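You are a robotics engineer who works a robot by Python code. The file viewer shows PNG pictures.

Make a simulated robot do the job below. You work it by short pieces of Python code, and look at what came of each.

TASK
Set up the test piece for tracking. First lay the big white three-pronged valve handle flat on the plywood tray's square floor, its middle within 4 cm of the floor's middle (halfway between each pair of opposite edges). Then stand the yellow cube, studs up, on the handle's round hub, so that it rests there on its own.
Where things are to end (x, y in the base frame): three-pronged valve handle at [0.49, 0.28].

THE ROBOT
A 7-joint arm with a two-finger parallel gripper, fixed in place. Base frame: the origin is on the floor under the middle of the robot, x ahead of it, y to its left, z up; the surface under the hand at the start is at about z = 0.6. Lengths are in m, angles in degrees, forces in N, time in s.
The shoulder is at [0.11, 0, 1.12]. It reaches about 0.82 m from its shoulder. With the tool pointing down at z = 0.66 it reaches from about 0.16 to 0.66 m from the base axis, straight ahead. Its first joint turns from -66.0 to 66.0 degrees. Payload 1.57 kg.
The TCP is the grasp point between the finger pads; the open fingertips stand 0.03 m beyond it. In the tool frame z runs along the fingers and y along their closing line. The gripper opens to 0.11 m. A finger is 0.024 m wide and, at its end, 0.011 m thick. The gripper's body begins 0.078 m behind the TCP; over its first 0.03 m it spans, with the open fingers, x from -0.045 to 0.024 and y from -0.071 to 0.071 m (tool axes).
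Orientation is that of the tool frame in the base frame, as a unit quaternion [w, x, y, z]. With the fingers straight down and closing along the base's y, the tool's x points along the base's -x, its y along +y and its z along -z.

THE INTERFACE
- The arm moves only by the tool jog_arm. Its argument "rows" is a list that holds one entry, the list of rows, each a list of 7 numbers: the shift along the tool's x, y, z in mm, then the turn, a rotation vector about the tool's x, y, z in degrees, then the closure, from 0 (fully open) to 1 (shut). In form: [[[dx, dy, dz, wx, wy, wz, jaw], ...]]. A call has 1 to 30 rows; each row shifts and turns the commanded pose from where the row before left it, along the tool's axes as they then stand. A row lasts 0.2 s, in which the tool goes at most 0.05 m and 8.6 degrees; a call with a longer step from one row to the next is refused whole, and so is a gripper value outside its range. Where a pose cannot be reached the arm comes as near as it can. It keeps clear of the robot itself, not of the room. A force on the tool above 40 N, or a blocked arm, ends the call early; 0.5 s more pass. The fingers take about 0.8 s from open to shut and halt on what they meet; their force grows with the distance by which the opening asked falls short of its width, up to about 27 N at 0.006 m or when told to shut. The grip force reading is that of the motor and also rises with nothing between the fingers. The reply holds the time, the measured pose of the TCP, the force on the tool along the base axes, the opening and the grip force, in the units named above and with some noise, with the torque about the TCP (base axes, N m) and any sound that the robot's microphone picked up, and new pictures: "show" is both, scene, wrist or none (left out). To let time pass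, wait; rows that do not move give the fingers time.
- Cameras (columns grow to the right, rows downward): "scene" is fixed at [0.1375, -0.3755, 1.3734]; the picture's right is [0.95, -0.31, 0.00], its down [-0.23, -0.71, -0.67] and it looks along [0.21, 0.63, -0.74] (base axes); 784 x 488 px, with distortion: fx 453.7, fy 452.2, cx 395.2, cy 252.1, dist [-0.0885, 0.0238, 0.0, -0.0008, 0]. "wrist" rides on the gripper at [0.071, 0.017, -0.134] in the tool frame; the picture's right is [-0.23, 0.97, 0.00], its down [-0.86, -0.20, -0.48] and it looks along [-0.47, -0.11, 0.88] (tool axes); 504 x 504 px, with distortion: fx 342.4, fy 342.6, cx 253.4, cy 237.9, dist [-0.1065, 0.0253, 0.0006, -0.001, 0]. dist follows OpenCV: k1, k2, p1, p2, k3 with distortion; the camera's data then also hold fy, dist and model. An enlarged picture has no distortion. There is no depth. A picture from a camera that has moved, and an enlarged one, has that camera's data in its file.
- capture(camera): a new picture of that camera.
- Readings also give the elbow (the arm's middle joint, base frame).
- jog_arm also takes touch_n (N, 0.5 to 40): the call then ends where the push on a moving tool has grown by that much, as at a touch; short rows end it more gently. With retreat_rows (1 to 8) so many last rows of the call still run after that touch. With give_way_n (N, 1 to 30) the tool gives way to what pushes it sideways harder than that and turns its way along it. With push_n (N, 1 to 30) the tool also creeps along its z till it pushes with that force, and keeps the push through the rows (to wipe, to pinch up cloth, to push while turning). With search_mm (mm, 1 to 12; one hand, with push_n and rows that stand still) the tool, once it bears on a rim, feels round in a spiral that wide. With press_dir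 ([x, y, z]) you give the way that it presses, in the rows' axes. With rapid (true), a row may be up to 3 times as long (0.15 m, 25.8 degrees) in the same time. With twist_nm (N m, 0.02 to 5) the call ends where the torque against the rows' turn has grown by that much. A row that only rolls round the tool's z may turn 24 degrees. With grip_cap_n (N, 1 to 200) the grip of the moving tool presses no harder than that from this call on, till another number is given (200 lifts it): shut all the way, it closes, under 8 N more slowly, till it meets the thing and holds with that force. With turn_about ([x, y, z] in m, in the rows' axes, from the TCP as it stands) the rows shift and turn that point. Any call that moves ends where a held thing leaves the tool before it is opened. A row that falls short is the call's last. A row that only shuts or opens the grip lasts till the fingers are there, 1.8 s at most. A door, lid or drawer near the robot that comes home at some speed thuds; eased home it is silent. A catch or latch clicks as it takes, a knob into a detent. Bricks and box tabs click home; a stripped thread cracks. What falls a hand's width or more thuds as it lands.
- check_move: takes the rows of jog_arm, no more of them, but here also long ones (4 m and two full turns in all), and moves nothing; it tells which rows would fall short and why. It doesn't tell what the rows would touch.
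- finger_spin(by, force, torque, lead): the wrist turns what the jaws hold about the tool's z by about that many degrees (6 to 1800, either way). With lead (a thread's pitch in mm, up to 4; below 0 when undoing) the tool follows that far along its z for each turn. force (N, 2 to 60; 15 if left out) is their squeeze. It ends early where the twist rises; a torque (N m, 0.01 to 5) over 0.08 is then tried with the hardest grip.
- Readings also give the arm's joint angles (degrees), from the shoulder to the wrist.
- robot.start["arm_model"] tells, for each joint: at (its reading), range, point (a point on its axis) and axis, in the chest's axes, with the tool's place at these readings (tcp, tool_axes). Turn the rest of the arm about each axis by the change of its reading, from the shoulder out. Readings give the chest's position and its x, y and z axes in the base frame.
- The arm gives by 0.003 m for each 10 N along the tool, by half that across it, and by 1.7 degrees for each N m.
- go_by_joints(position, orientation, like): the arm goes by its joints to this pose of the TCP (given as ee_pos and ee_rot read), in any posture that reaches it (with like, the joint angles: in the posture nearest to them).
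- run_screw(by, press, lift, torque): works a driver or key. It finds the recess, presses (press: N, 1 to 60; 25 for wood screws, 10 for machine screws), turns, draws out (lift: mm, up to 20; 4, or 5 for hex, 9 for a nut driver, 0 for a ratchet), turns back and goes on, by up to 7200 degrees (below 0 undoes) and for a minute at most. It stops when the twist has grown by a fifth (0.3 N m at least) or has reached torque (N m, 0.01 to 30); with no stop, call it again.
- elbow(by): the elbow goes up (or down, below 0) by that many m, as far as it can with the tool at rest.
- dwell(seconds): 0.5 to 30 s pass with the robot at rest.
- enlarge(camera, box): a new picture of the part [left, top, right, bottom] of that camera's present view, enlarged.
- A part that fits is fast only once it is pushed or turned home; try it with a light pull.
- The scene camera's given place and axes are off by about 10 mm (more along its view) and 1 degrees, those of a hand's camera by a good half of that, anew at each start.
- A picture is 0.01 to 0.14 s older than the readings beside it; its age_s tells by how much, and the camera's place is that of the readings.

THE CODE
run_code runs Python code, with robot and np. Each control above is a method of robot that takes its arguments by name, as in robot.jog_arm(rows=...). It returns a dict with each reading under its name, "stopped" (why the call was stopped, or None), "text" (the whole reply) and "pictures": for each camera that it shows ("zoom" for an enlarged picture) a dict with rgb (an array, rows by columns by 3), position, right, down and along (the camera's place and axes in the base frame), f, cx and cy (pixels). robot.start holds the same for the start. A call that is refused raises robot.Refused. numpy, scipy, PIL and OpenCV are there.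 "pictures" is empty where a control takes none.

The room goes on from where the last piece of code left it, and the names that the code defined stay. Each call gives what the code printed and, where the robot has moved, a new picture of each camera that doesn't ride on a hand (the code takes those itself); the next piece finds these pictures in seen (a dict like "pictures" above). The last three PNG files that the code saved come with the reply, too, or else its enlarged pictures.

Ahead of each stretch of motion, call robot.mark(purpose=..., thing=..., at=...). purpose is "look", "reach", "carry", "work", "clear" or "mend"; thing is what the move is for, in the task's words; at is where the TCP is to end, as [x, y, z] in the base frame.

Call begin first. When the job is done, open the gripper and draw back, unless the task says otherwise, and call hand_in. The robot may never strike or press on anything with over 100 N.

Request:
begin()

```text
The code runs in /workdir/runs/start0.
clock: 0.0
ee_pos: [0.358, 0.2694, 0.9093]
ee_rot: [0.0, 0.0, 1.0, 0.0]
wrist_force: [-0.3, -0.3, -0.3]
ft_torque: [0.02, 0.02, 0.0]
finger_gap: 0.1099
grip_force: 0.0
joint angles: [-50.1, 40.1, 6.1, 117.6, -10.2, 22.8, 64.3]
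elbow: [0.2619, 0.1824, 1.3598]
chest position: [0.1098, -0.0001, 1.1201]
chest axes: [[1.0, 0.0004, 0.0], [-0.0004, 1.0, 0.0], [0.0, 0.0, 1.0]]
at 0 s; pictures: scene
```

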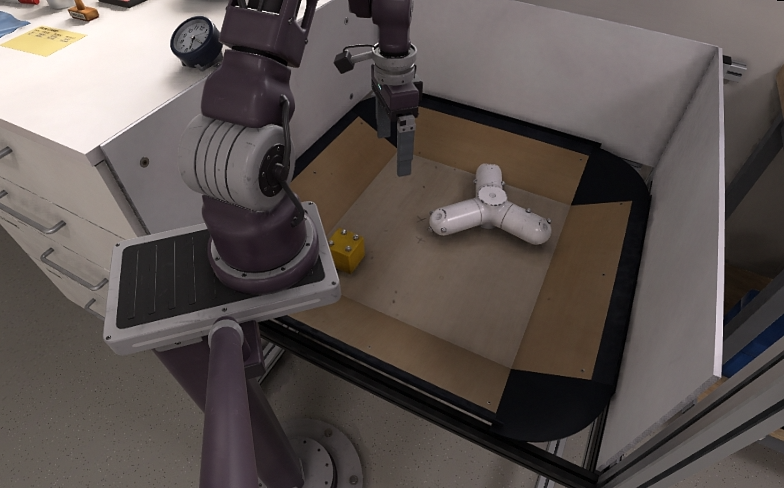

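```python
from PIL import Image
import cv2
print({k:(v if k not in('pictures',) else list(v.keys())) for k,v in robot.start.items()})
s=robot.capture(camera='scene'); w=robot.capture(camera='wrist')
S0=s['pictures']['scene'];W0=w['pictures']['wrist']
print({k:v for k,v in S0.items() if k!='rgb'});print({k:v for k,v in W0.items() if k!='rgb'})
z=robot.enlarge(camera='scene',box=[290,110,620,400])
Z0=z['pictures']['zoom'];print({k:v for k,v in Z0.items() if k!='rgb'},Z0['rgb'].shape)
Image.fromarray(W0['rgb']).resize((1008,1008),Image.LANCZOS).save('w.png');Image.fromarray(Z0['rgb']).save('z.png')
```

```text
{'stopped': None, 'text': 'clock: 0.0\nee_pos: [0.358, 0.2694, 0.9093]\nee_rot: [0.0, 0.0, 1.0, 0.0]\nwrist_force: [-0.3, -0.3, -0.3]\nft_torque: [0.02, 0.02, 0.0]\nfinger_gap: 0.1099\ngrip_force: 0.0\njoint angles: [-50.1, 40.1, 6.1, 117.6, -10.2, 22.8, 64.3]\nelbow: [0.2619, 0.1824, 1.3598]\nchest position: [0.1098, -0.0001, 1.1201]\nchest axes: [[1.0, 0.0004, 0.0], [-0.0004, 1.0, 0.0], [0.0, 0.0, 1.0]]', 'clock': 0.0, 'ee_pos': [0.358, 0.2694, 0.9093], 'ee_rot': [0.0, 0.0, 1.0, 0.0], 'wrist_force': [-0.3, -0.3, -0.3], 'ft_torque': [0.02, 0.02, 0.0], 'finger_gap': 0.1099, 'grip_force': 0.0, 'joint angles': [-50.1, 40.1, 6.1, 117.6, -10.2, 22.8, 64.3], 'elbow': [0.2619, 0.1824, 1.3598], 'chest position': [0.1098, -0.0001, 1.1201], 'chest axes': [[1.0, 0.0004, 0.0], [-0.0004, 1.0, 0.0], [0.0, 0.0, 1.0]], 'pictures': ['scene', 'wrist'], 'arm_model': {'at': [-50.12, 40.1, 6.14, 117.61, -10.25, 22.78, 64.27], 'range': [[-64.0, 64.0], [-84.0, 118.0], [-147.0, 147.0], [2.0, 147.0], [-164.0, 164.0], [-115.0, 115.0], [-172.0, 172.0]], 'point': [[0.0, 0.0, -0.114], [0.0, 0.0, 0.0], [0.0417, 0.0499, 0.0772], [0.1498, 0.1838, 0.2401], [0.1779, 0.231, 0.1785], [0.2475, 0.2686,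 0.0257], [0.2475, 0.2687, -0.0383]], 'axis': [[0.0, 0.0, -1.0], [-0.7674, 0.6412, 0.0], [0.413, 0.4943, 0.765], [-0.8155, 0.5747, 0.0689], [0.168, 0.3489, -0.922], [-0.901, 0.4338, 0.0], [0.0, 0.0001, -1.0]], 'slides': [False, False, False, False, False, False, False], 'tcp': [0.2475, 0.2687, -0.2113], 'tool_axes': [[-1.0, -0.0004, 0.0], [-0.0004, 1.0, 0.0001], [0.0, 0.0001, -1.0]]}}
{'position': array([ 0.1375, -0.3755,  1.3734]), 'right': array([ 0.9516, -0.3073,  0.    ]), 'down': array([-0.2289, -0.7088, -0.6672]), 'along': array([ 0.2051,  0.6349, -0.7449]), 'f': 453.7, 'cx': 395.2, 'cy': 252.1, 'fy': 452.2, 'dist': array([-0.0885,  0.0238,  0.    , -0.0008,  0.    ]), 'model': 'radial', 'age_s': 0.076}
{'position': array([0.2849, 0.2863, 1.0425]), 'right': array([2.277e-01, 9.737e-01, 1.000e-04]), 'down': array([ 0.8555, -0.2   ,  0.4778]), 'along': array([ 0.4653, -0.1087, -0.8785]), 'f': 342.4, 'cx': 253.4, 'cy': 237.9, 'fy': 342.6, 'dist': array([-0.1065,  0.0253,  0.0006, -0.001 ,  0.    ]), 'model': 'radial', 'age_s': 0.096}
{'position': array([ 0.1375, -0.3755,  1.3734]), 'right': array([ 0.9516, -0.3073,  0.    ]), 'down': array([-0.2289, -0.7088, -0.6672]), 'along': array([ 0.2051,  0.6349, -0.7449]), 'f': 738.2, 'cx': 289.8, 'cy': 239.1, 'age_s': 0.076} (488, 784, 3)
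at 0 s; pictures: w.png, z.png
```

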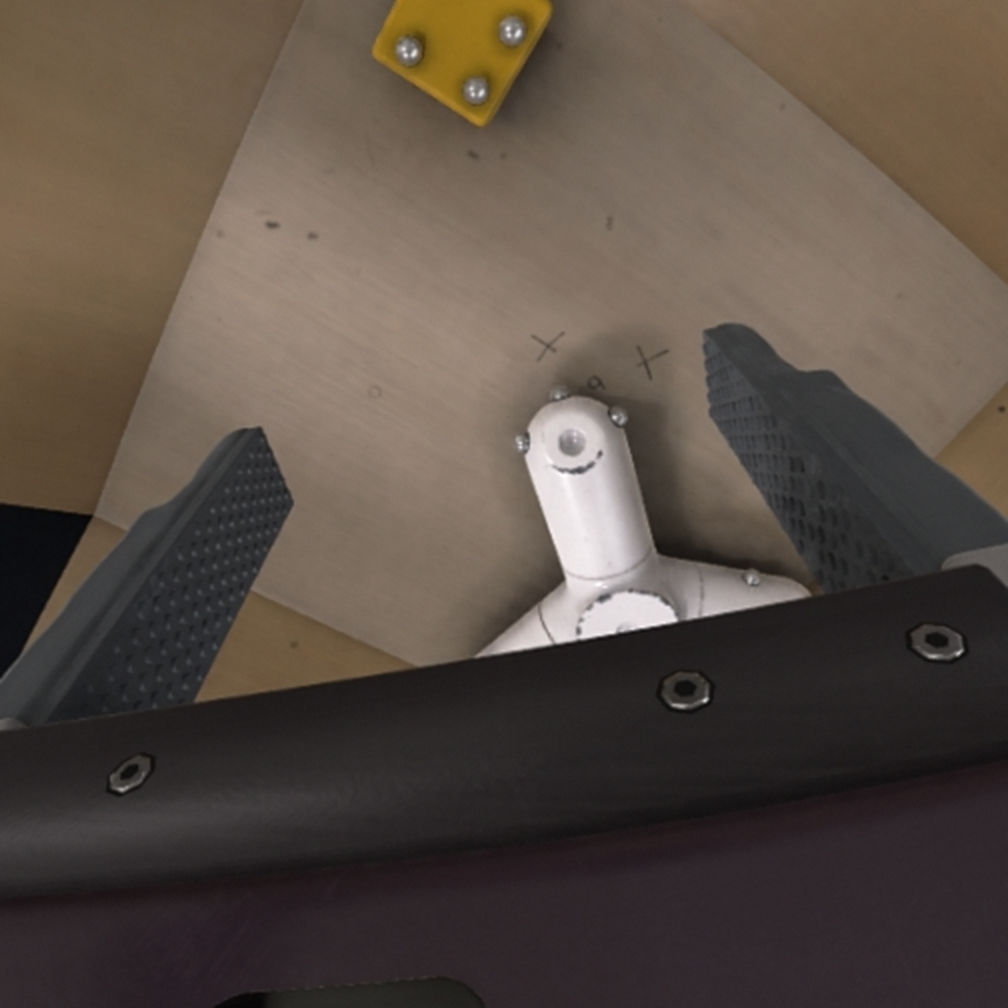

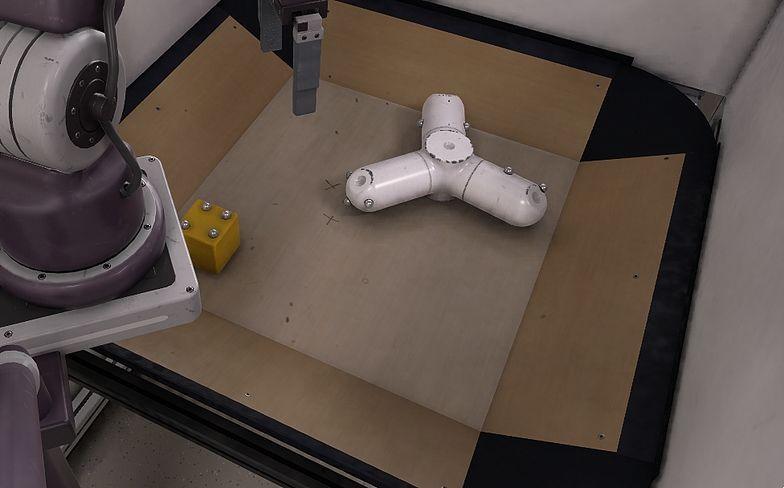

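```python
def zoom(cam,box,fn=None):
    Z=robot.enlarge(camera=cam,box=box)['pictures']['zoom']
    if fn: Image.fromarray(Z['rgb']).save(fn)
    return Z
Z1=zoom('scene',[415,155,570,255],'z1.png')
Z2=zoom('scene',[305,220,395,280],'z2.png')
Z3=zoom('wrist',[220,170,420,370],'z3.png')
for Z in (Z1,Z2,Z3): print({k:v for k,v in Z.items() if k!='rgb'},Z['rgb'].shape)
```

```text
{'position': array([ 0.1375, -0.3755,  1.3734]), 'right': array([ 0.9516, -0.3073,  0.    ]), 'down': array([-0.2289, -0.7088, -0.6672]), 'along': array([ 0.2051,  0.6349, -0.7449]), 'f': 2169.3, 'cx': -81.1, 'cy': 474.2, 'age_s': 0.076} (488, 784, 3)
{'position': array([ 0.1375, -0.3755,  1.3734]), 'right': array([ 0.9516, -0.3073,  0.    ]), 'down': array([-0.2289, -0.7088, -0.6672]), 'along': array([ 0.2051,  0.6349, -0.7449]), 'f': 3668.3, 'cx': 758.4, 'cy': 261.1, 'age_s': 0.076} (488, 784, 3)
{'position': array([0.2849, 0.2863, 1.0425]), 'right': array([2.277e-01, 9.737e-01, 1.000e-04]), 'down': array([ 0.8555, -0.2   ,  0.4778]), 'along': array([ 0.4653, -0.1087, -0.8785]), 'f': 830.8, 'cx': 82.1, 'cy': 170.0, 'age_s': 0.096} (504, 504, 3)
at 0 s; pictures: z1.png, z2.png, z3.png
```

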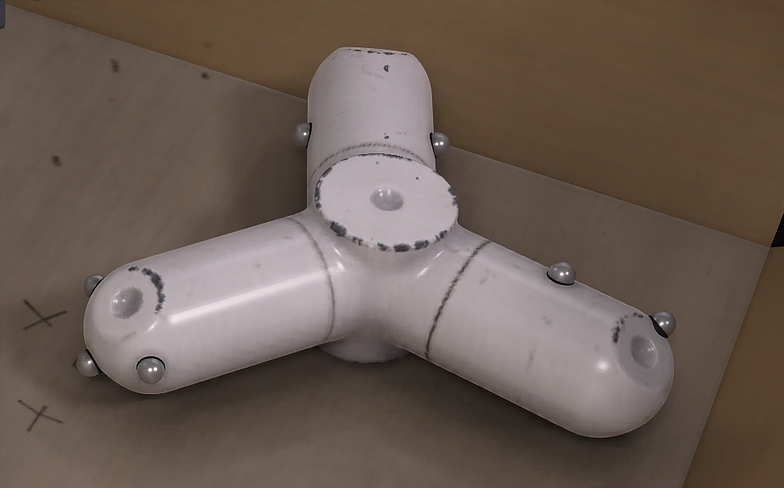

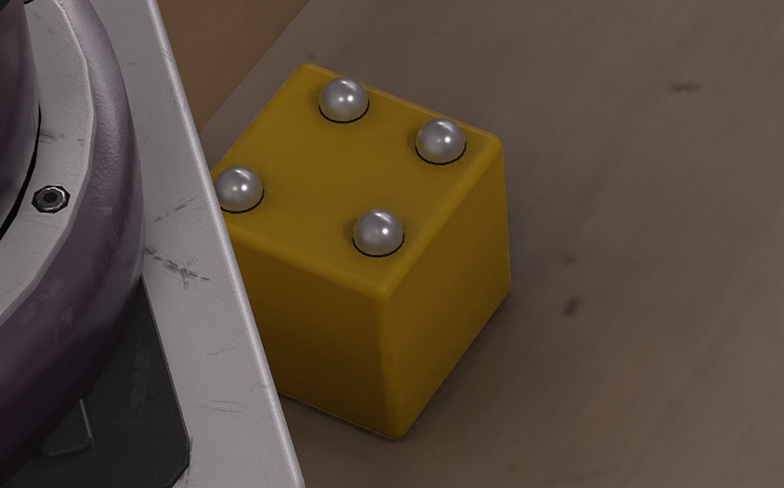

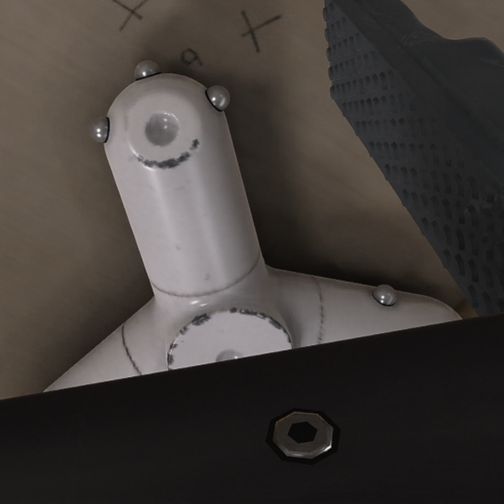

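```python
def ray(C,p):
    fy=C.get('fy',C['f'])
    K=np.array([[C['f'],0,C['cx']],[0,fy,C['cy']],[0,0,1]])
    d=np.array(C['dist'],float) if 'dist' in C else np.zeros(5)
    u=cv2.undistortPoints(np.array([[p]],float),K,d)[0,0]
    v=u[0]*np.array(C['right'])+u[1]*np.array(C['down'])+np.array(C['along'])
    return np.array(C['position'],float),v/np.linalg.norm(v)
def onz(C,p,z):
    o,v=ray(C,p);return o+v*(z-o[2])/v[2]
def tri(*obs):
    A=np.zeros((3,3));b=np.zeros(3);rs=[ray(C,p) for C,p in obs]
    for o,v in rs:
        M=np.eye(3)-np.outer(v,v);A+=M;b+=M@o
    X=np.linalg.solve(A,b)
    return X,[round(float(np.linalg.norm(np.cross(X-o,v))),4) for o,v in rs]
def proj(C,X):
    d=np.array(X)-C['position'];x,y,z=d@C['right'],d@C['down'],d@C['along'];x/=z;y/=z
    if 'dist' in C:
        k1,k2,p1,p2,k3=C['dist'];r=x*x+y*y;s=1+k1*r+k2*r*r
        x,y=x*s+2*p1*x*y+p2*(r+2*x*x),y*s+p1*(r+2*y*y)+2*p2*x*y
    return np.array([C['f']*x+C['cx'],C.get('fy',C['f'])*y+C['cy']])
np.set_printoptions(precision=4,suppress=True)
P={'x1':((Z1,(44,318)),(W0,(324.5,180.5))),
'x2':((Z1,(41,414)),(W0,(274,172.5))),
'tipdimple':((Z1,(126,302)),(Z3,(162,128))),
'hubdimple':((Z1,(386,198)),(Z3,(231,360))),
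'ballA':((Z1,(150,370)),(Z3,(99,130))),
'ballB':((Z1,(86,364)),(Z3,(146,70))),
'ballC':((Z1,(95,285)),(Z3,(218,97))),
'cubecorner':((Z2,(502,138)),(W0,(242,63))),
'cubecorner2':((Z2,(384,295)),(W0,(186,26))),
'stud1':((Z2,(441,140)),(W0,(238,45))),
'stud2':((Z2,(379,230)),(W0,(204.5,25))),
'stud3':((Z2,(344,99)),(W0,(256.5,15))),
'floorcorner':((Z0,(481,431)),(W0,(47,257))),
'circle':((Z0,(365,281)),(W0,(187.5,196))),
'spot':((Z0,(291,304)),(W0,(156,118))),
'spot2':((Z0,(292,319)),(W0,(136,112.5))),
}
for k,o in P.items(): print(k,*tri(*o))
for p in [(481,431),(580,162),(294,72)]: print(onz(Z0,p,0.6))
```

```text
x1 [0.4391 0.342  0.6268] [0.0051, 0.0051]
x2 [0.4153 0.2816 0.6256] [0.0047, 0.0047]
tipdimple [0.4549 0.2842 0.686 ] [0.0048, 0.0048]
hubdimple [0.5863 0.2943 0.7061] [0.0041, 0.0041]
ballA [0.456  0.2537 0.6708] [0.0051, 0.0051]
ballB [0.4372 0.2823 0.6528] [0.0054, 0.0054]
ballC [0.4519 0.3135 0.6712] [0.0049, 0.0049]
cubecorner [0.2826 0.2755 0.6809] [0.005, 0.005]
cubecorner2 [0.2394 0.2325 0.6797] [0.0043, 0.0043]
stud1 [0.2665 0.2759 0.6846] [0.0049, 0.0049]
stud2 [0.2431 0.2501 0.6844] [0.0045, 0.0045]
stud3 [0.2459 0.2986 0.6837] [0.0048, 0.0048]
floorcorner [ 0.4631 -0.0715  0.623 ] [0.0048, 0.0048]
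circle [0.4203 0.1652 0.6236] [0.0056, 0.0056]
spot [0.3171 0.1591 0.6222] [0.0052, 0.0052]
spot2 [0.3081 0.1371 0.6215] [0.0021, 0.0021]
[ 0.4677 -0.063   0.6   ]
[0.8283 0.2981 0.6   ]
[0.4791 0.658  0.6   ]
at 0 s; pictures: none, as the robot has not moved
```

```python
Z4=zoom('scene',[340,105,460,185],'z1.png')
Z5=zoom('wrist',[90,190,190,290],'z2.png')
Z6=zoom('wrist',[320,140,420,240],'z3.png')
tcp=np.array(robot.start['ee_pos'])
for sy in(-1,1):
  for sx in(-1,1):
    for t in (0.055,0.066):
      X=tcp+[sx*0.012,sy*t,-0.03]
      print(sx,sy,t,proj(Z4,X),proj(Z5 if sy<0 else Z6,X))
```

```text
-1 -1 0.055 [421.5165 421.5886] [293.5474 137.0144]
-1 -1 0.066 [433.8156 444.5172] [198.6326 157.9068]
1 -1 0.055 [499.4632 405.6776] [371.4605 321.8114]
1 -1 0.066 [512.3799 428.3202] [281.5815 340.3376]
-1 1 0.055 [309.5742 212.9   ] [177.4819 164.3636]
-1 1 0.066 [299.3774 193.8907] [285.9678 140.4839]
1 1 0.055 [381.8324 199.4752] [196.3422 371.8339]
1 1 0.066 [371.1115 180.6819] [298.1348 350.8519]
at 0 s; pictures: z1.png, z2.png, z3.png
```

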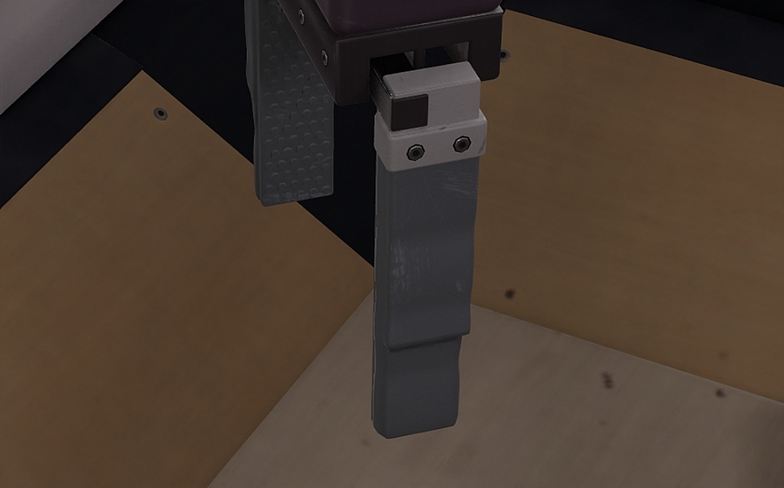

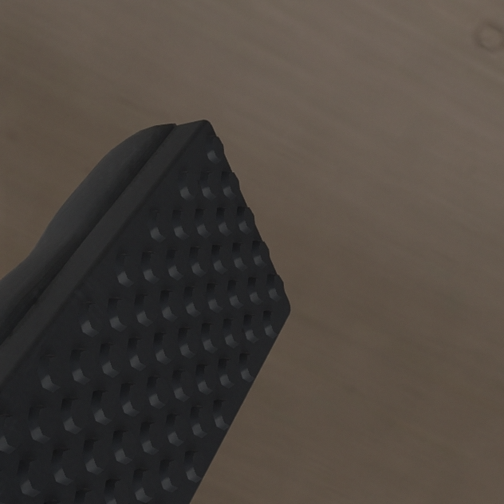

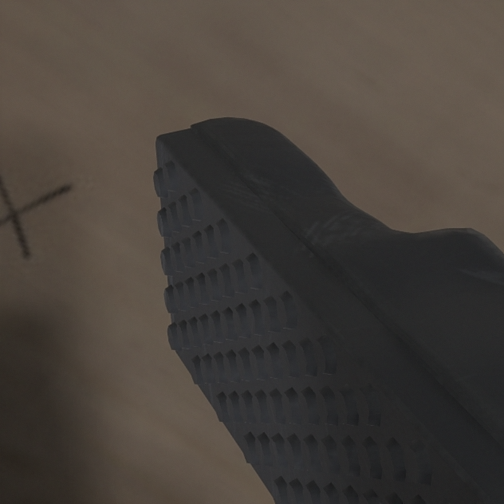

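```python
from scipy.optimize import least_squares
from scipy.spatial.transform import Rotation as Rot
def Rq(q): return Rot.from_quat([q[1],q[2],q[3],q[0]]).as_matrix()
def isscene(C): return abs(C['position'][2]-1.3734)<1e-3
def corr(C,th):
    t=th[:6] if isscene(C) else th[6:12]
    R=np.array([C['right'],C['down'],C['along']]).T
    D=dict(C);D['position']=np.array(C['position'])+R@t[:3]
    R2=R@Rot.from_rotvec(t[3:]).as_matrix()
    D['right'],D['down'],D['along']=R2.T
    return D
g=0.058
known=[(Z5,(208,120),tcp+[-.012,-g,-.03]),(Z5,(291,308),tcp+[.012,-g,-.03]),(Z6,(158,136),tcp+[-.012,g,-.03]),(Z6,(172,345),tcp+[.012,g,-.03]),
(Z4,(262,206),tcp+[-.012,g,-.03]),(Z4,(333,194),tcp+[.012,g,-.03]),(Z4,(382,439),tcp+[-.012,-.066,-.03]),(Z4,(458,425),tcp+[.012,-.066,-.03])]
P.pop('spot2',None)
floor={'x1','x2','floorcorner','circle','spot'}
def BA(P,floor):
    names=list(P)
    x0=np.concatenate([np.zeros(12),[0.62]]+[tri(*P[n])[0] for n in names])
    def res(x):
        th=x[:12];r=list(th/np.array([.007,.007,.012,.012,.012,.012,.004,.004,.006,.007,.007,.007]))
        cache={}
        def cc(C):
            if id(C) not in cache: cache[id(C)]=corr(C,th)
            return cache[id(C)]
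        for C,p,X in known:
            r+=list((proj(cc(C),X)-p)/C['f']*np.linalg.norm(X-C['position'])/0.001)
        for i,n in enumerate(names):
            X=x[13+3*i:16+3*i]
            for C,p in P[n]: r+=list((proj(cc(C),X)-p)/C['f']/(0.0012 if isscene(C) else 0.0025))
            if n in floor: r.append((X[2]-x[12])/0.0005)
        return np.array(r)
    o=least_squares(res,x0,loss='soft_l1',x_scale=0.01)
    print('cost',o.cost,'th',o.x[:12],'floor',o.x[12])
    X={n:o.x[13+3*i:16+3*i] for i,n in enumerate(names)}
    for n in names: print(n,X[n],tri(*[(corr(C,o.x),p) for C,p in P[n]])[1])
    return o.x[:12],o.x[12],X
th,zf,X=BA(P,floor)
cs=[onz(corr(Z0,th),p,zf) for p in [(481,431),(580,162),(294,72)]];print(cs,(cs[0]+cs[2])/2,np.linalg.norm(cs[0]-cs[1]),np.linalg.norm(cs[2]-cs[1]))
```

```text
cost 5.065559545985242 th [ 0.0085  0.0015 -0.026  -0.0054  0.0079 -0.0023  0.0055  0.0017  0.0026
 -0.0021  0.0009 -0.0008] floor 0.6029653349493428
x1 [0.4581 0.3502 0.603 ] [0.0001, 0.0001]
x2 [0.4325 0.2862 0.603 ] [0.0005, 0.0005]
tipdimple [0.4744 0.2892 0.6658] [0.0, 0.0]
hubdimple [0.6148 0.3007 0.685 ] [0.0001, 0.0001]
ballA [0.4754 0.2569 0.6504] [0.0003, 0.0003]
ballB [0.4557 0.287  0.6314] [0.0004, 0.0004]
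ballC [0.4715 0.3203 0.6497] [0.0, 0.0]
cubecorner [0.2924 0.2789 0.6649] [0.0001, 0.0001]
cubecorner2 [0.2472 0.2341 0.6645] [0.0006, 0.0006]
stud1 [0.2755 0.2791 0.6693] [0.0001, 0.0001]
stud2 [0.2511 0.2523 0.6694] [0.0004, 0.0004]
stud3 [0.2541 0.3025 0.669 ] [0.0002, 0.0002]
floorcorner [ 0.4818 -0.0842  0.603 ] [0.0001, 0.0001]
circle [0.4371 0.1638 0.6029] [0.0006, 0.0006]
spot [0.3287 0.1575 0.6029] [0.0001, 0.0001]
[array([ 0.4818, -0.0842,  0.603 ]), array([0.8501, 0.2821, 0.603 ]), array([0.4937, 0.6437, 0.603 ])] [0.4878 0.2798 0.603 ] 0.5193484209820469 0.5077084307604574
at 0 s; pictures: none, as the robot has not moved
```

```python
c1=corr(Z1,th);c3=corr(Z3,th);c2=corr(Z2,th)
rim=[onz(c1,p,0.686) for p in [(315,198),(459,207),(380,153),(392,251)]];print(np.array(rim))
print([onz(c1,p,0.666) for p in [(644,350),(126,302)]])
H=np.array([0.615,0.301,0]);
def overlay(C,H,a0,za,r,L,fn,zt=0.686,rh=0.034,sc=1):
    im=cv2.resize(C['rgb'],None,fx=sc,fy=sc,interpolation=cv2.INTER_CUBIC).copy()
    def pl(pts,col): cv2.polylines(im,[np.int32([(proj(C,p)+.5)*sc for p in pts])],False,col,1,cv2.LINE_AA)
    T=np.linspace(0,2*np.pi,50)
    for z in(zt,zf): pl([H+[rh*np.cos(t),rh*np.sin(t),z] for t in T],(255,0,0))
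    for k in range(3):
        a=np.radians(a0+120*k);u=np.array([np.cos(a),np.sin(a),0]);v=np.array([-u[1],u[0],0])
        for s in(0.04,0.08,L): pl([H+u*s+v*r*np.cos(t)+[0,0,za+r*np.sin(t)] for t in T],(0,255,0))
    Image.fromarray(im).save(fn)
overlay(c1,H,184.7,0.643,0.031,0.125,'z1.png',sc=1.5);overlay(c3,H,184.7,0.643,0.031,0.125,'z2.png',sc=2)
cc=[onz(c2,p,0.665) for p in [(502,138),(384,295),(305,63)]];print(cc,np.linalg.norm(cc[0]-cc[1]),np.linalg.norm(cc[0]-cc[2]),(cc[1]+cc[2])/2)
```

```text
[[0.5808 0.3102 0.686 ]
 [0.6453 0.2828 0.686 ]
 [0.6264 0.3314 0.686 ]
 [0.5997 0.264  0.686 ]]
[array([0.6957, 0.1842, 0.666 ]), array([0.4742, 0.2889, 0.666 ])]
[array([0.2925, 0.2787, 0.665 ]), array([0.2479, 0.2334, 0.665 ]), array([0.2481, 0.323 , 0.665 ])] 0.06356228968222363 0.06272971912874273 [0.248  0.2782 0.665 ]
at 0 s; pictures: z1.png, z2.png
```

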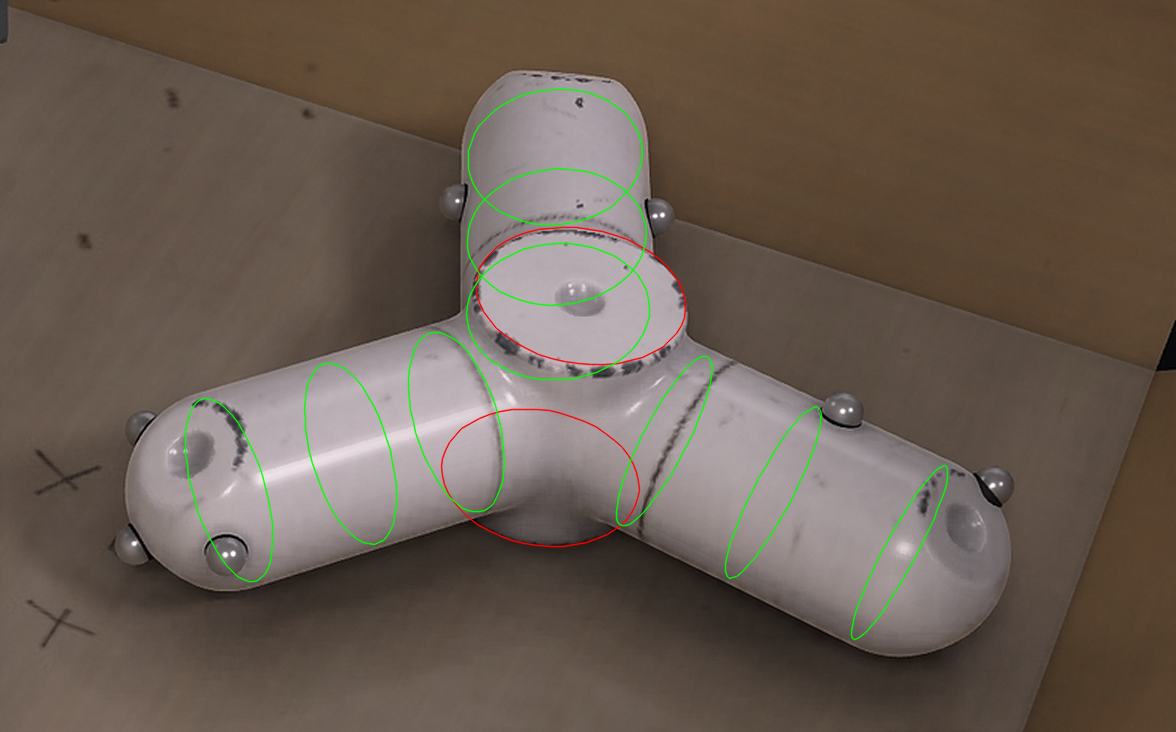

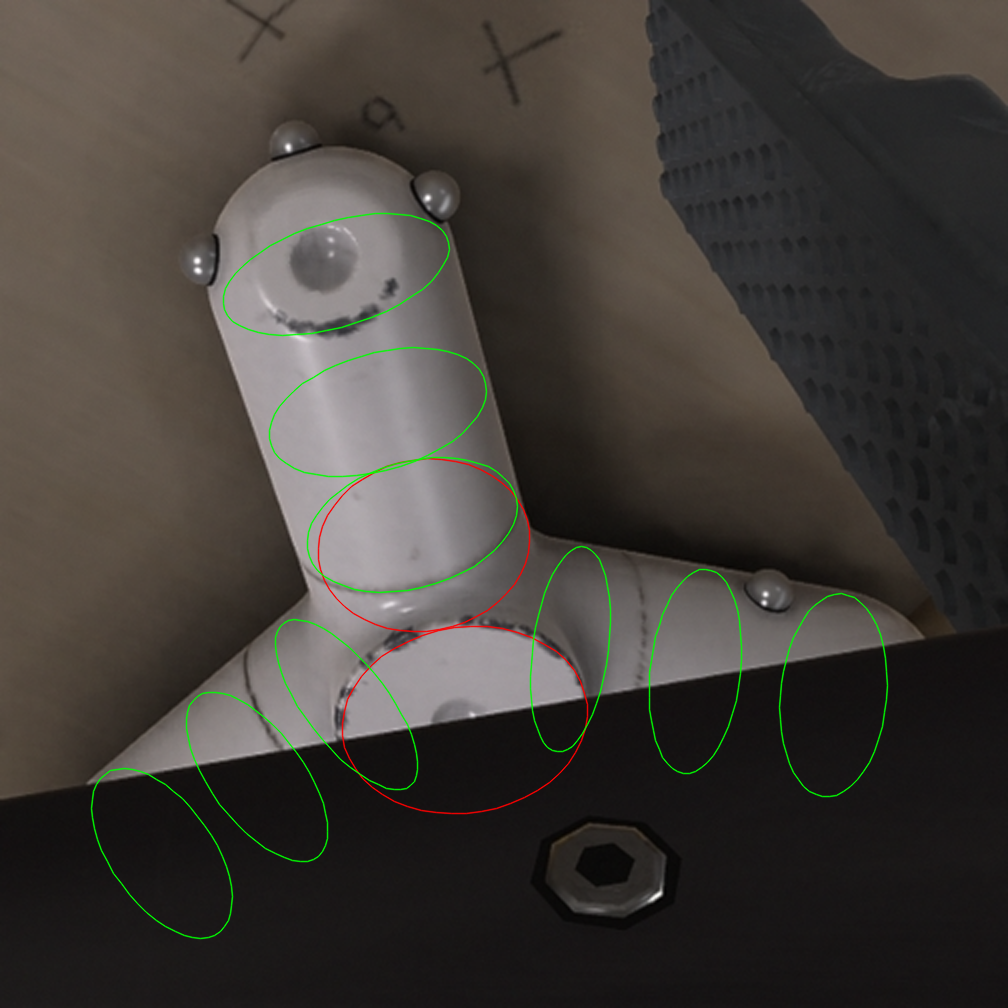

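```python
from scipy.spatial.transform import Slerp
from scipy.interpolate import CubicSpline,PchipInterpolator
R0=Rq([0,0,1,0])
def ori(yaw,lean=0): return Rot.from_euler('z',yaw,degrees=True).as_matrix()@Rot.from_euler('y',-lean,degrees=True).as_matrix()@R0
last=robot.start
def cur(): return np.array(last['ee_pos']),Rq(last['ee_rot'])
def torows(poses,jaws,start=None):
    p,R=start or cur();rows=[]
    for (q,Q),j in zip(poses,jaws):
        rows.append([float(v) for v in list(R.T@(np.array(q)-p)*1000)+list(Rot.from_matrix(R.T@Q).as_rotvec(degrees=True))+[j]]);p,R=np.array(q),Q
    return rows
def chk(poses): print(robot.check_move(rows=[torows(poses,[0]*len(poses))])['text'])
for lean in (0,8):
  print(lean)
  chk([([0.56,0.295,0.76],ori(4.5,lean)),([0.574,0.296,0.647],ori(4.5,lean)),([0.574,0.296,0.68],ori(4.5,lean)),([0.45,0.277,0.647],ori(4.5,lean))])
for yaw in(-45,45):
  print(yaw)
  chk([([0.45,0.277,0.76],ori(4.5)),([0.248,0.278,0.75],ori(yaw)),([0.248,0.278,0.648],ori(yaw)),([0.26,0.278,0.78],ori(yaw)),([0.49,0.28,0.77],ori(yaw)),([0.49,0.28,0.73],ori(yaw))])
```

```text
0
would fall short: row 2 (row 2: the arm is stretched; short by 0.017 m and 0.0 degrees; another posture of the arm reaches the last pose)
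8
every row is in reach
-45
would fall short: row 2, 3, 4 (row 2: joint 1 at its end (1 is at the shoulder); short by 0.043 m and 10.0 degrees; another posture of the arm reaches the last pose)
45
every row is in reach
at 0 s; pictures: scene
```

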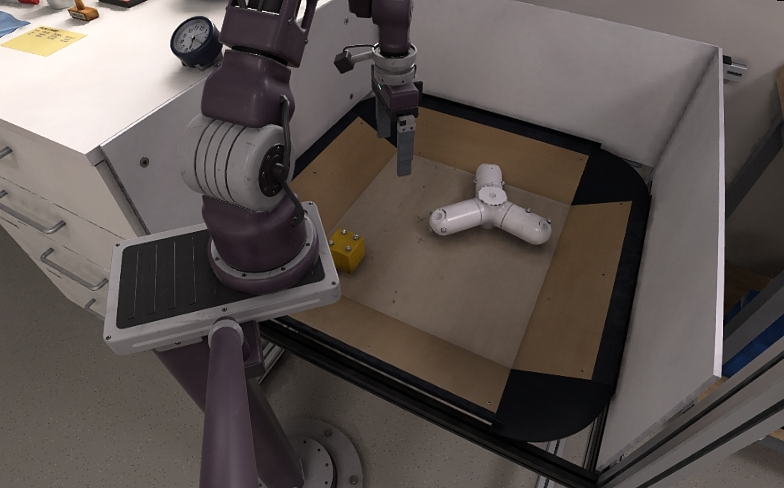

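```python
def path(ctrl,Rend,j0,j1=None,step=0.035,nmin=3,rspan=(0,1),jspan=(0,1),start=None):
    # Bezier through control points (first is current pose), eased timing
    p,R=start or cur();pts=np.array([p]+[np.array(c,float) for c in ctrl]);j1=j0 if j1 is None else j1
    from math import comb
    u=np.linspace(0,1,400);n=len(pts)-1
    B=sum(comb(n,i)*(u**i*(1-u)**(n-i))[:,None]*pts[i] for i in range(n+1))
    s=np.r_[0,np.cumsum(np.linalg.norm(np.diff(B,axis=0),axis=1))]
    ang=np.degrees(Rot.from_matrix(R.T@Rend).magnitude())
    N=max(nmin,int(np.ceil(1.5*s[-1]/step)),int(np.ceil(1.5*ang/7/(rspan[1]-rspan[0]))))
    t=np.arange(1,N+1)/N;e=3*t**2-2*t**3
    sl=Slerp([0,1],Rot.from_matrix([R,Rend]))
    fr=lambda x,sp:float(np.clip((x-sp[0])/(sp[1]-sp[0]),0,1))
    poses=[([np.interp(x*s[-1],s,B[:,k]) for k in range(3)],sl(fr(x,rspan)).as_matrix()) for x in e]
    return poses,[j0+(j1-j0)*fr(x,jspan) for x in e]
def go(poses,jaws,**kw):
    global last
    last=robot.jog_arm(rows=[torows(poses,jaws)],**kw);print(last['text']);return last
RG=ori(4.5,12);G=np.array([0.572,0.296,0.648]);pre=G-RG[:,2]*0.095
chk([(pre,RG),(G,RG)])
robot.mark(purpose='reach',thing='three-pronged valve handle',at=G.tolist())
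r=go(*path([pre-RG[:,2]*0.09,pre],RG,0,step=0.042),show='wrist')
W1=robot.capture(camera='wrist')['pictures']['wrist']
H=np.array([0.614,0.299,0])
overlay(corr(W1,th),H,184.5,0.642,0.033,0.125,'z1.png',sc=2,rh=0.035)
Image.fromarray(W1['rgb']).resize((1008,1008),Image.LANCZOS).save('w.png')
```

```text
every row is in reach
clock: 2.5
ee_pos: [0.5513, 0.2933, 0.7403]
ee_rot: [0.102, -0.038, 0.994, 0.005]
wrist_force: [-0.6, 0.4, -0.2]
ft_torque: [0.01, 0.02, 0.03]
finger_gap: 0.1099
grip_force: 0.0
joint angles: [-41.1, 77.4, 0.4, 74.8, -22.2, 19.7, 57.2]
elbow: [0.3615, 0.2195, 1.1689]
joints allow a turn about the tool's z of: [160.0, -270.0]
chest position: [0.1098, -0.0001, 1.1201]
chest axes: [[1.0, 0.0, 0.0], [0.0, 1.0, 0.0], [0.0, 0.0, 1.0]]
at 2 s; pictures: scene, z1.png, w.png
```

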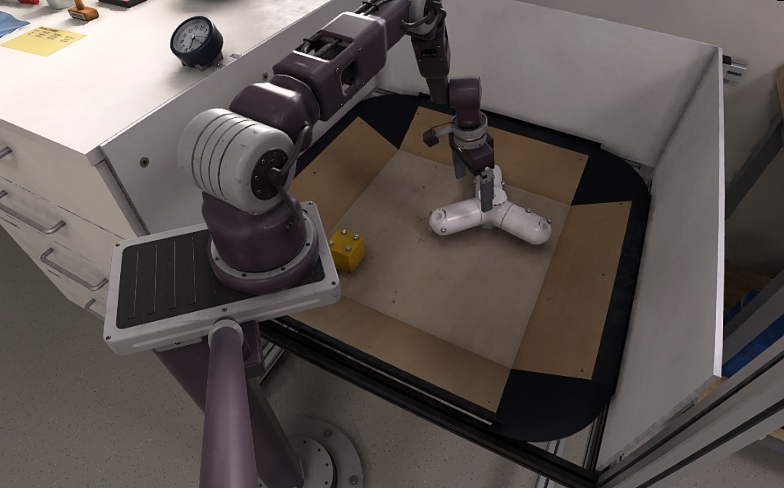

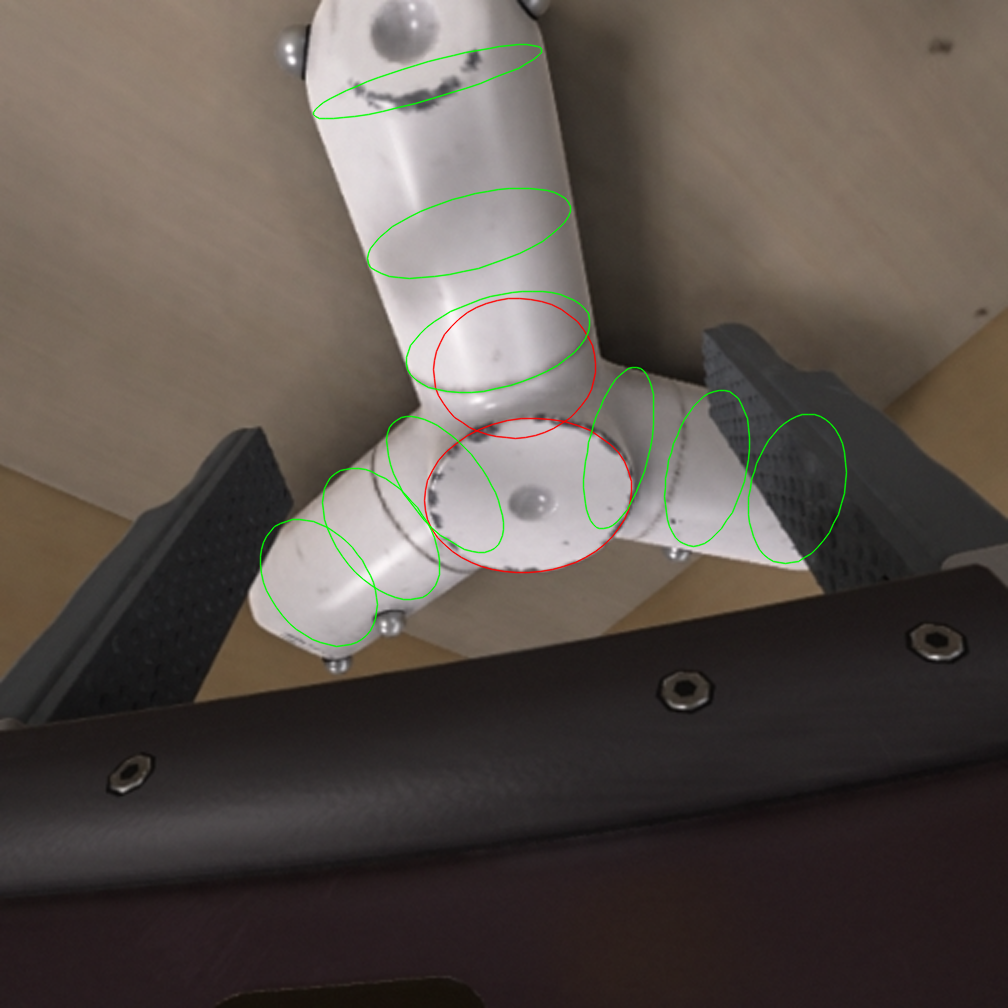

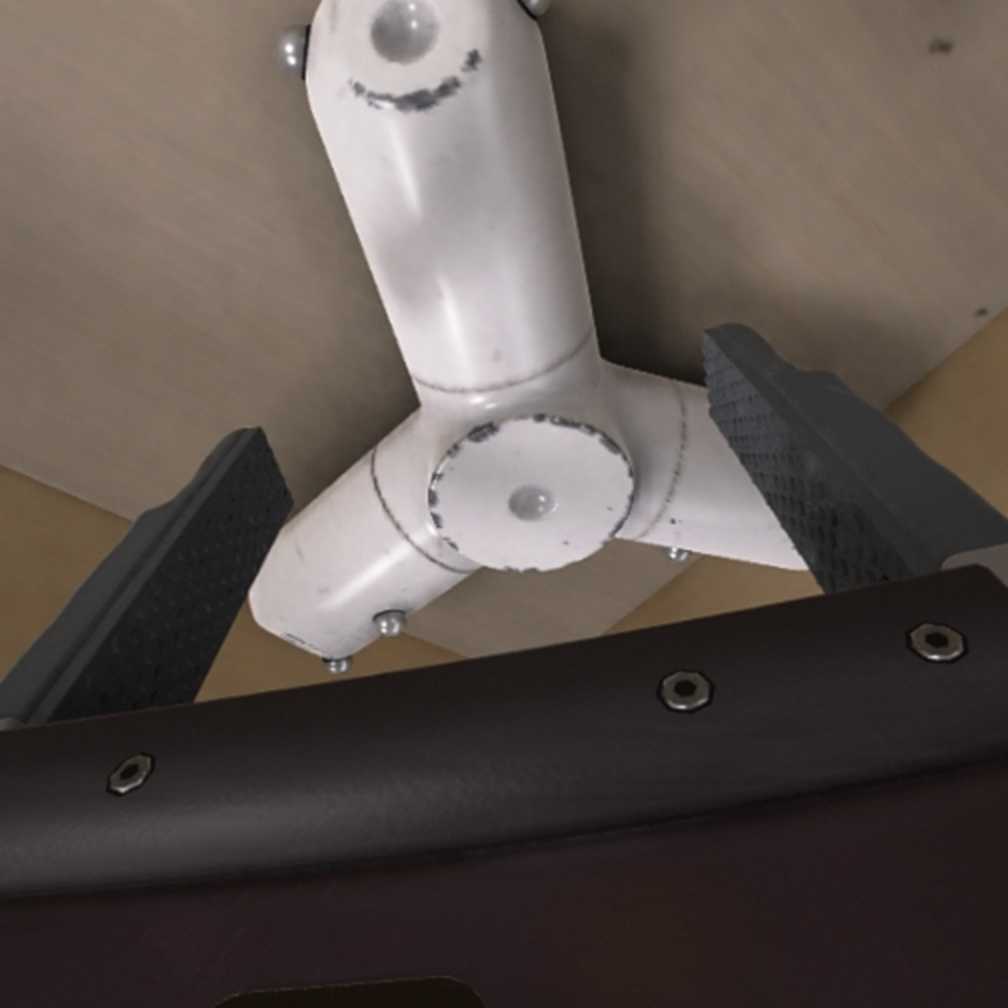

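```python
G=np.array([0.572,0.297,0.648])
po,ja=path([G],RG,0,step=0.026)
r=go(po+[po[-1]]*2,ja+[1,1],show='wrist')
W2=r['pictures']['wrist'];Image.fromarray(W2['rgb']).resize((1008,1008),Image.LANCZOS).save('w.png')
```

```text
clock: 5.3
ee_pos: [0.5729, 0.2983, 0.6472]
ee_rot: [0.106, -0.039, 0.994, 0.003]
wrist_force: [0.0, 0.2, 0.0]
mean force: [-0.11, -0.45, 0.31]
ft_torque: [0.02, 0.03, 0.03]
finger_gap: 0.0652
grip_force: 27.2
joint angles: [-38.6, 96.2, 4.5, 49.7, -26.2, 26.3, 56.0]
elbow: [0.3683, 0.2102, 1.054]
joints allow a turn about the tool's z of: [140.0, -250.0]
chest position: [0.1098, -0.0001, 1.1201]
chest axes: [[1.0, 0.0, 0.0], [0.0, 1.0, 0.0], [0.0, 0.0, 1.0]]
at 5 s; pictures: scene, w.png
```

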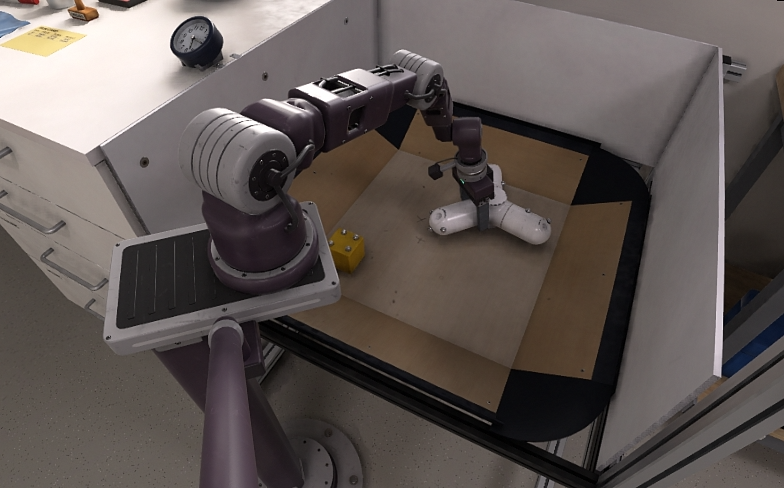

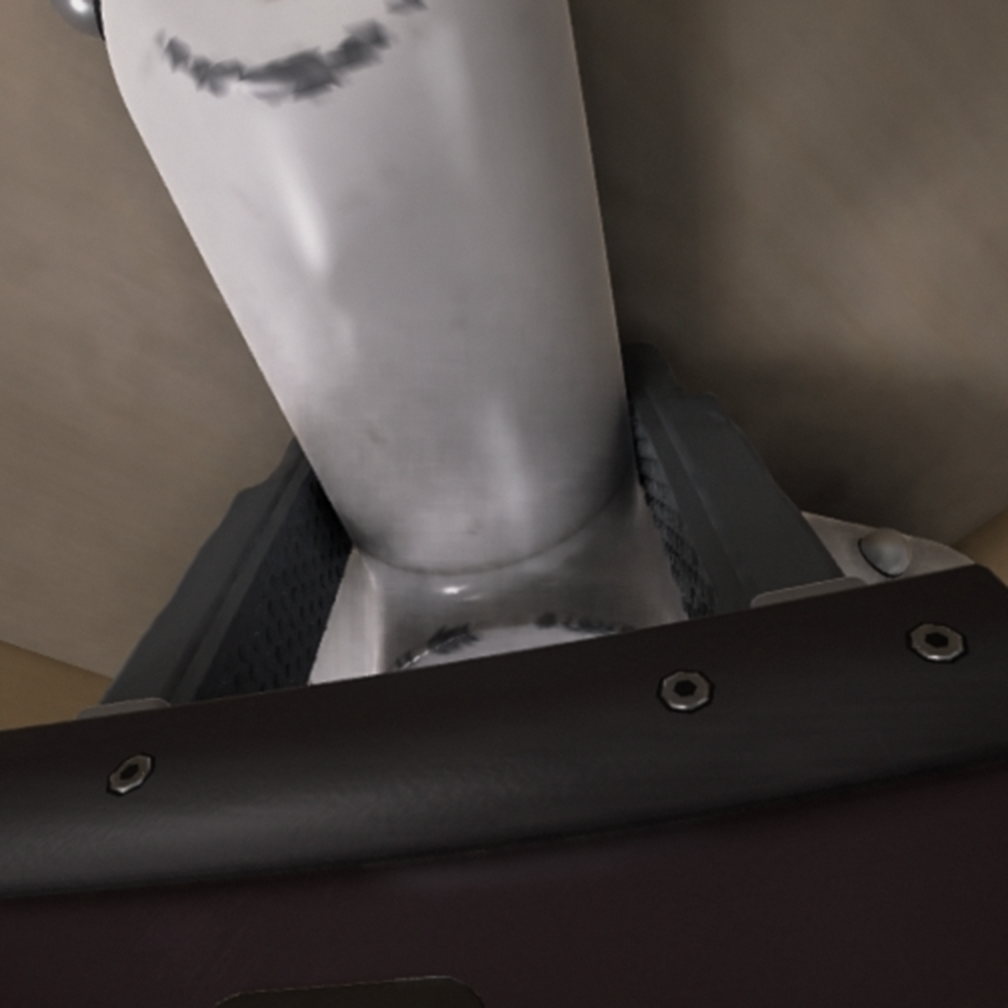

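```python
T=G+np.array([0.489-0.614,0.280-0.300,0])
robot.mark(purpose='carry',thing='three-pronged valve handle',at=T.tolist())
po,ja=path([G+[0,0,0.022],G+[-0.015,-0.002,0.028]],RG,1,step=0.015)
r=go(po,ja,show='wrist')
W3=r['pictures']['wrist'];Image.fromarray(W3['rgb']).resize((1008,1008),Image.LANCZOS).save('w.png')
Zz=zoom('scene',[400,145,570,255],'z1.png')
```

```text
clock: 6.6
ee_pos: [0.5572, 0.295, 0.6773]
ee_rot: [0.102, -0.04, 0.994, 0.003]
wrist_force: [-0.5, 1.0, -3.4]
ft_torque: [-0.01, 0.14, 0.01]
finger_gap: 0.0652
grip_force: 26.9
joint angles: [-40.7, 88.3, 0.9, 63.4, -23.0, 20.3, 57.2]
elbow: [0.3622, 0.2211, 1.1021]
joints allow a turn about the tool's z of: [150.0, -260.0]
chest position: [0.1099, -0.0001, 1.1201]
chest axes: [[1.0, 0.0, -0.0001], [0.0, 1.0, 0.0], [0.0001, 0.0, 1.0]]
at 7 s; pictures: scene, w.png, z1.png
```

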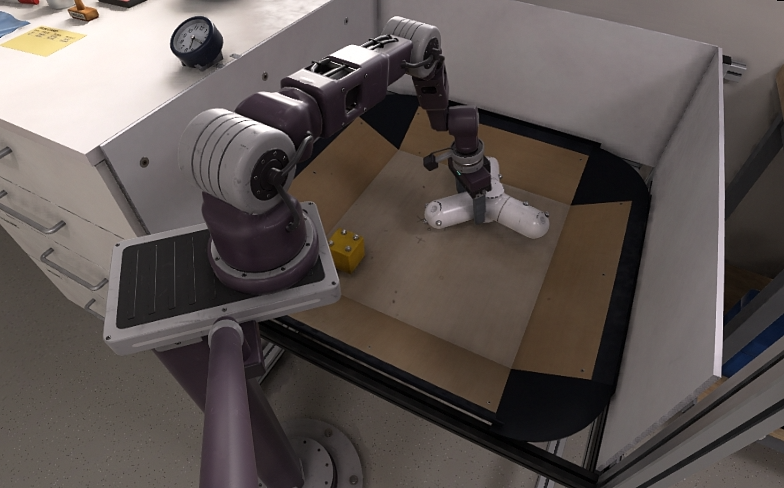

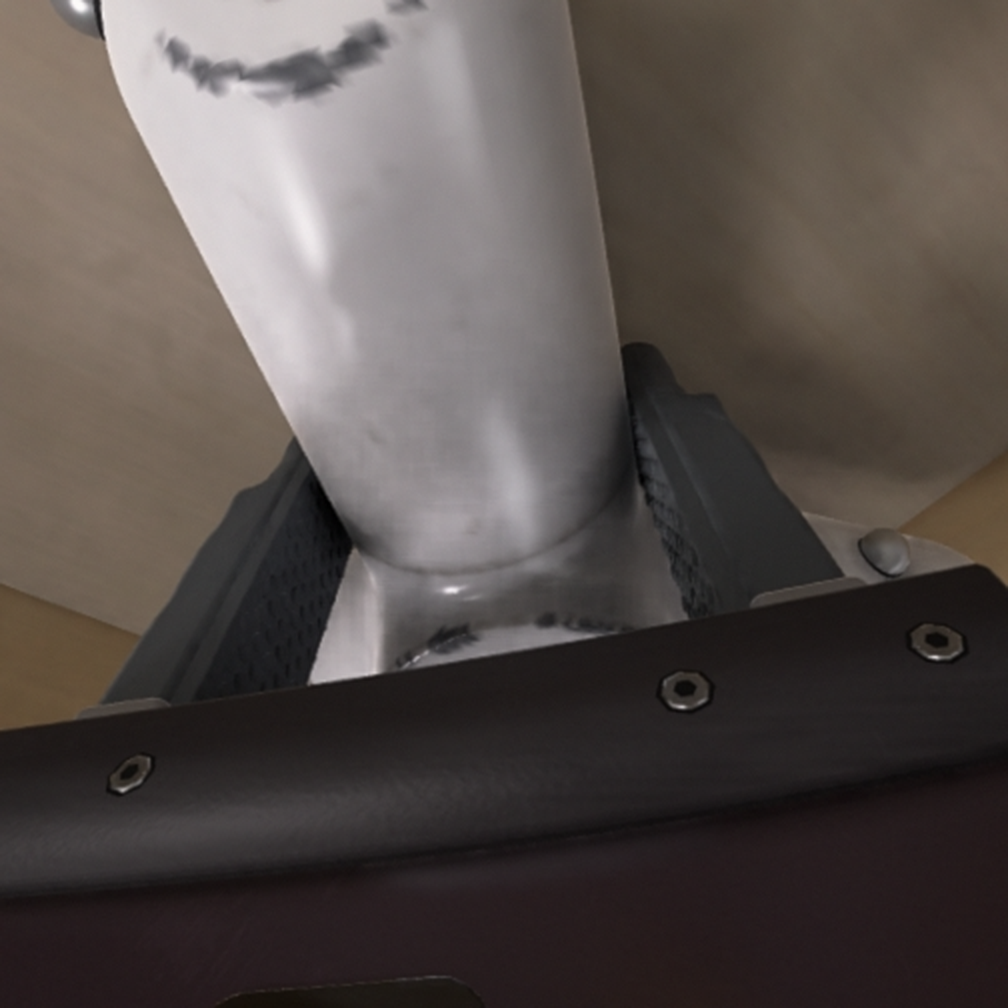

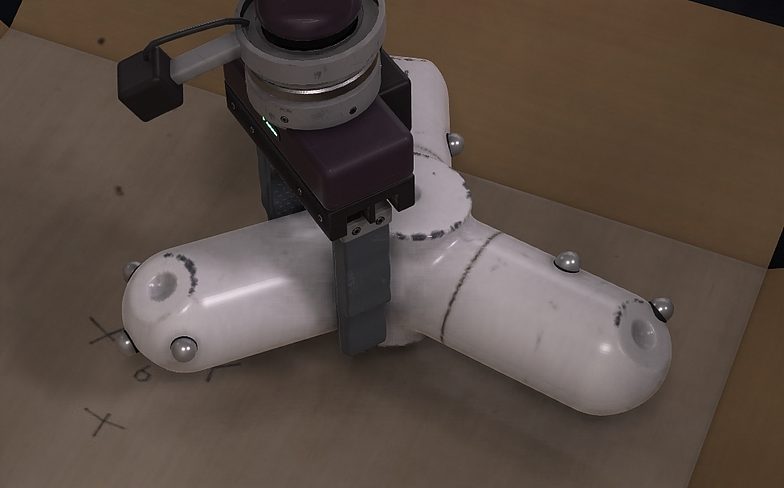

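```python
st=(G+np.array([-0.015,-0.002,0.028]),RG)
def go(poses,jaws,start=None,**kw):
    global last
    last=robot.jog_arm(rows=[torows(poses,jaws,start)],**kw);print(last['text']);return last
po,ja=path([T+[0.01,0,0.034],T+[0,0,0.03],T+[0,0,0.007]],RG,1,step=0.028,start=st)
r=go(po,ja,start=st)
p,R=cur()
r=go([(p-[0,0,0.002*i],R) for i in range(1,6)],[1]*5,touch_n=3,show='wrist')
Zz=zoom('scene',[360,160,540,275],'z1.png')
```

```text
clock: 8.4
ee_pos: [0.446, 0.2774, 0.6548]
ee_rot: [0.102, -0.039, 0.994, 0.004]
wrist_force: [0.2, 0.4, -4.1]
ft_torque: [-0.01, 0.15, 0.02]
finger_gap: 0.0652
grip_force: 27.4
joint angles: [-56.8, 86.1, -10.0, 90.5, -10.2, -3.9, 62.4]
elbow: [0.2983, 0.2793, 1.1138]
joints allow a turn about the tool's z of: [180.0, -280.0]
chest position: [0.1098, -0.0001, 1.1201]
chest axes: [[1.0, 0.0, 0.0], [0.0, 1.0, 0.0], [0.0, 0.0, 1.0]]
clock: 10.2
ee_pos: [0.4459, 0.2764, 0.6488]
ee_rot: [0.107, -0.039, 0.993, 0.005]
wrist_force: [-0.4, 1.1, -2.3]
ft_torque: [-0.05, 0.13, -0.01]
finger_gap: 0.0652
grip_force: 26.8
joint angles: [-57.2, 87.4, -10.4, 89.9, -9.6, -4.8, 62.5]
elbow: [0.298, 0.2791, 1.1085]
joints allow a turn about the tool's z of: [180.0, -280.0]
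chest position: [0.1098, -0.0001, 1.1201]
chest axes: [[1.0, 0.0, 0.0], [0.0, 1.0, 0.0], [0.0, 0.0, 1.0]]
stopped in row 5: the force on the tool changed by as much as was asked; the commanded pose now lies on the row's line, as far along as the tool got
at 10 s; pictures: scene, z1.png
```

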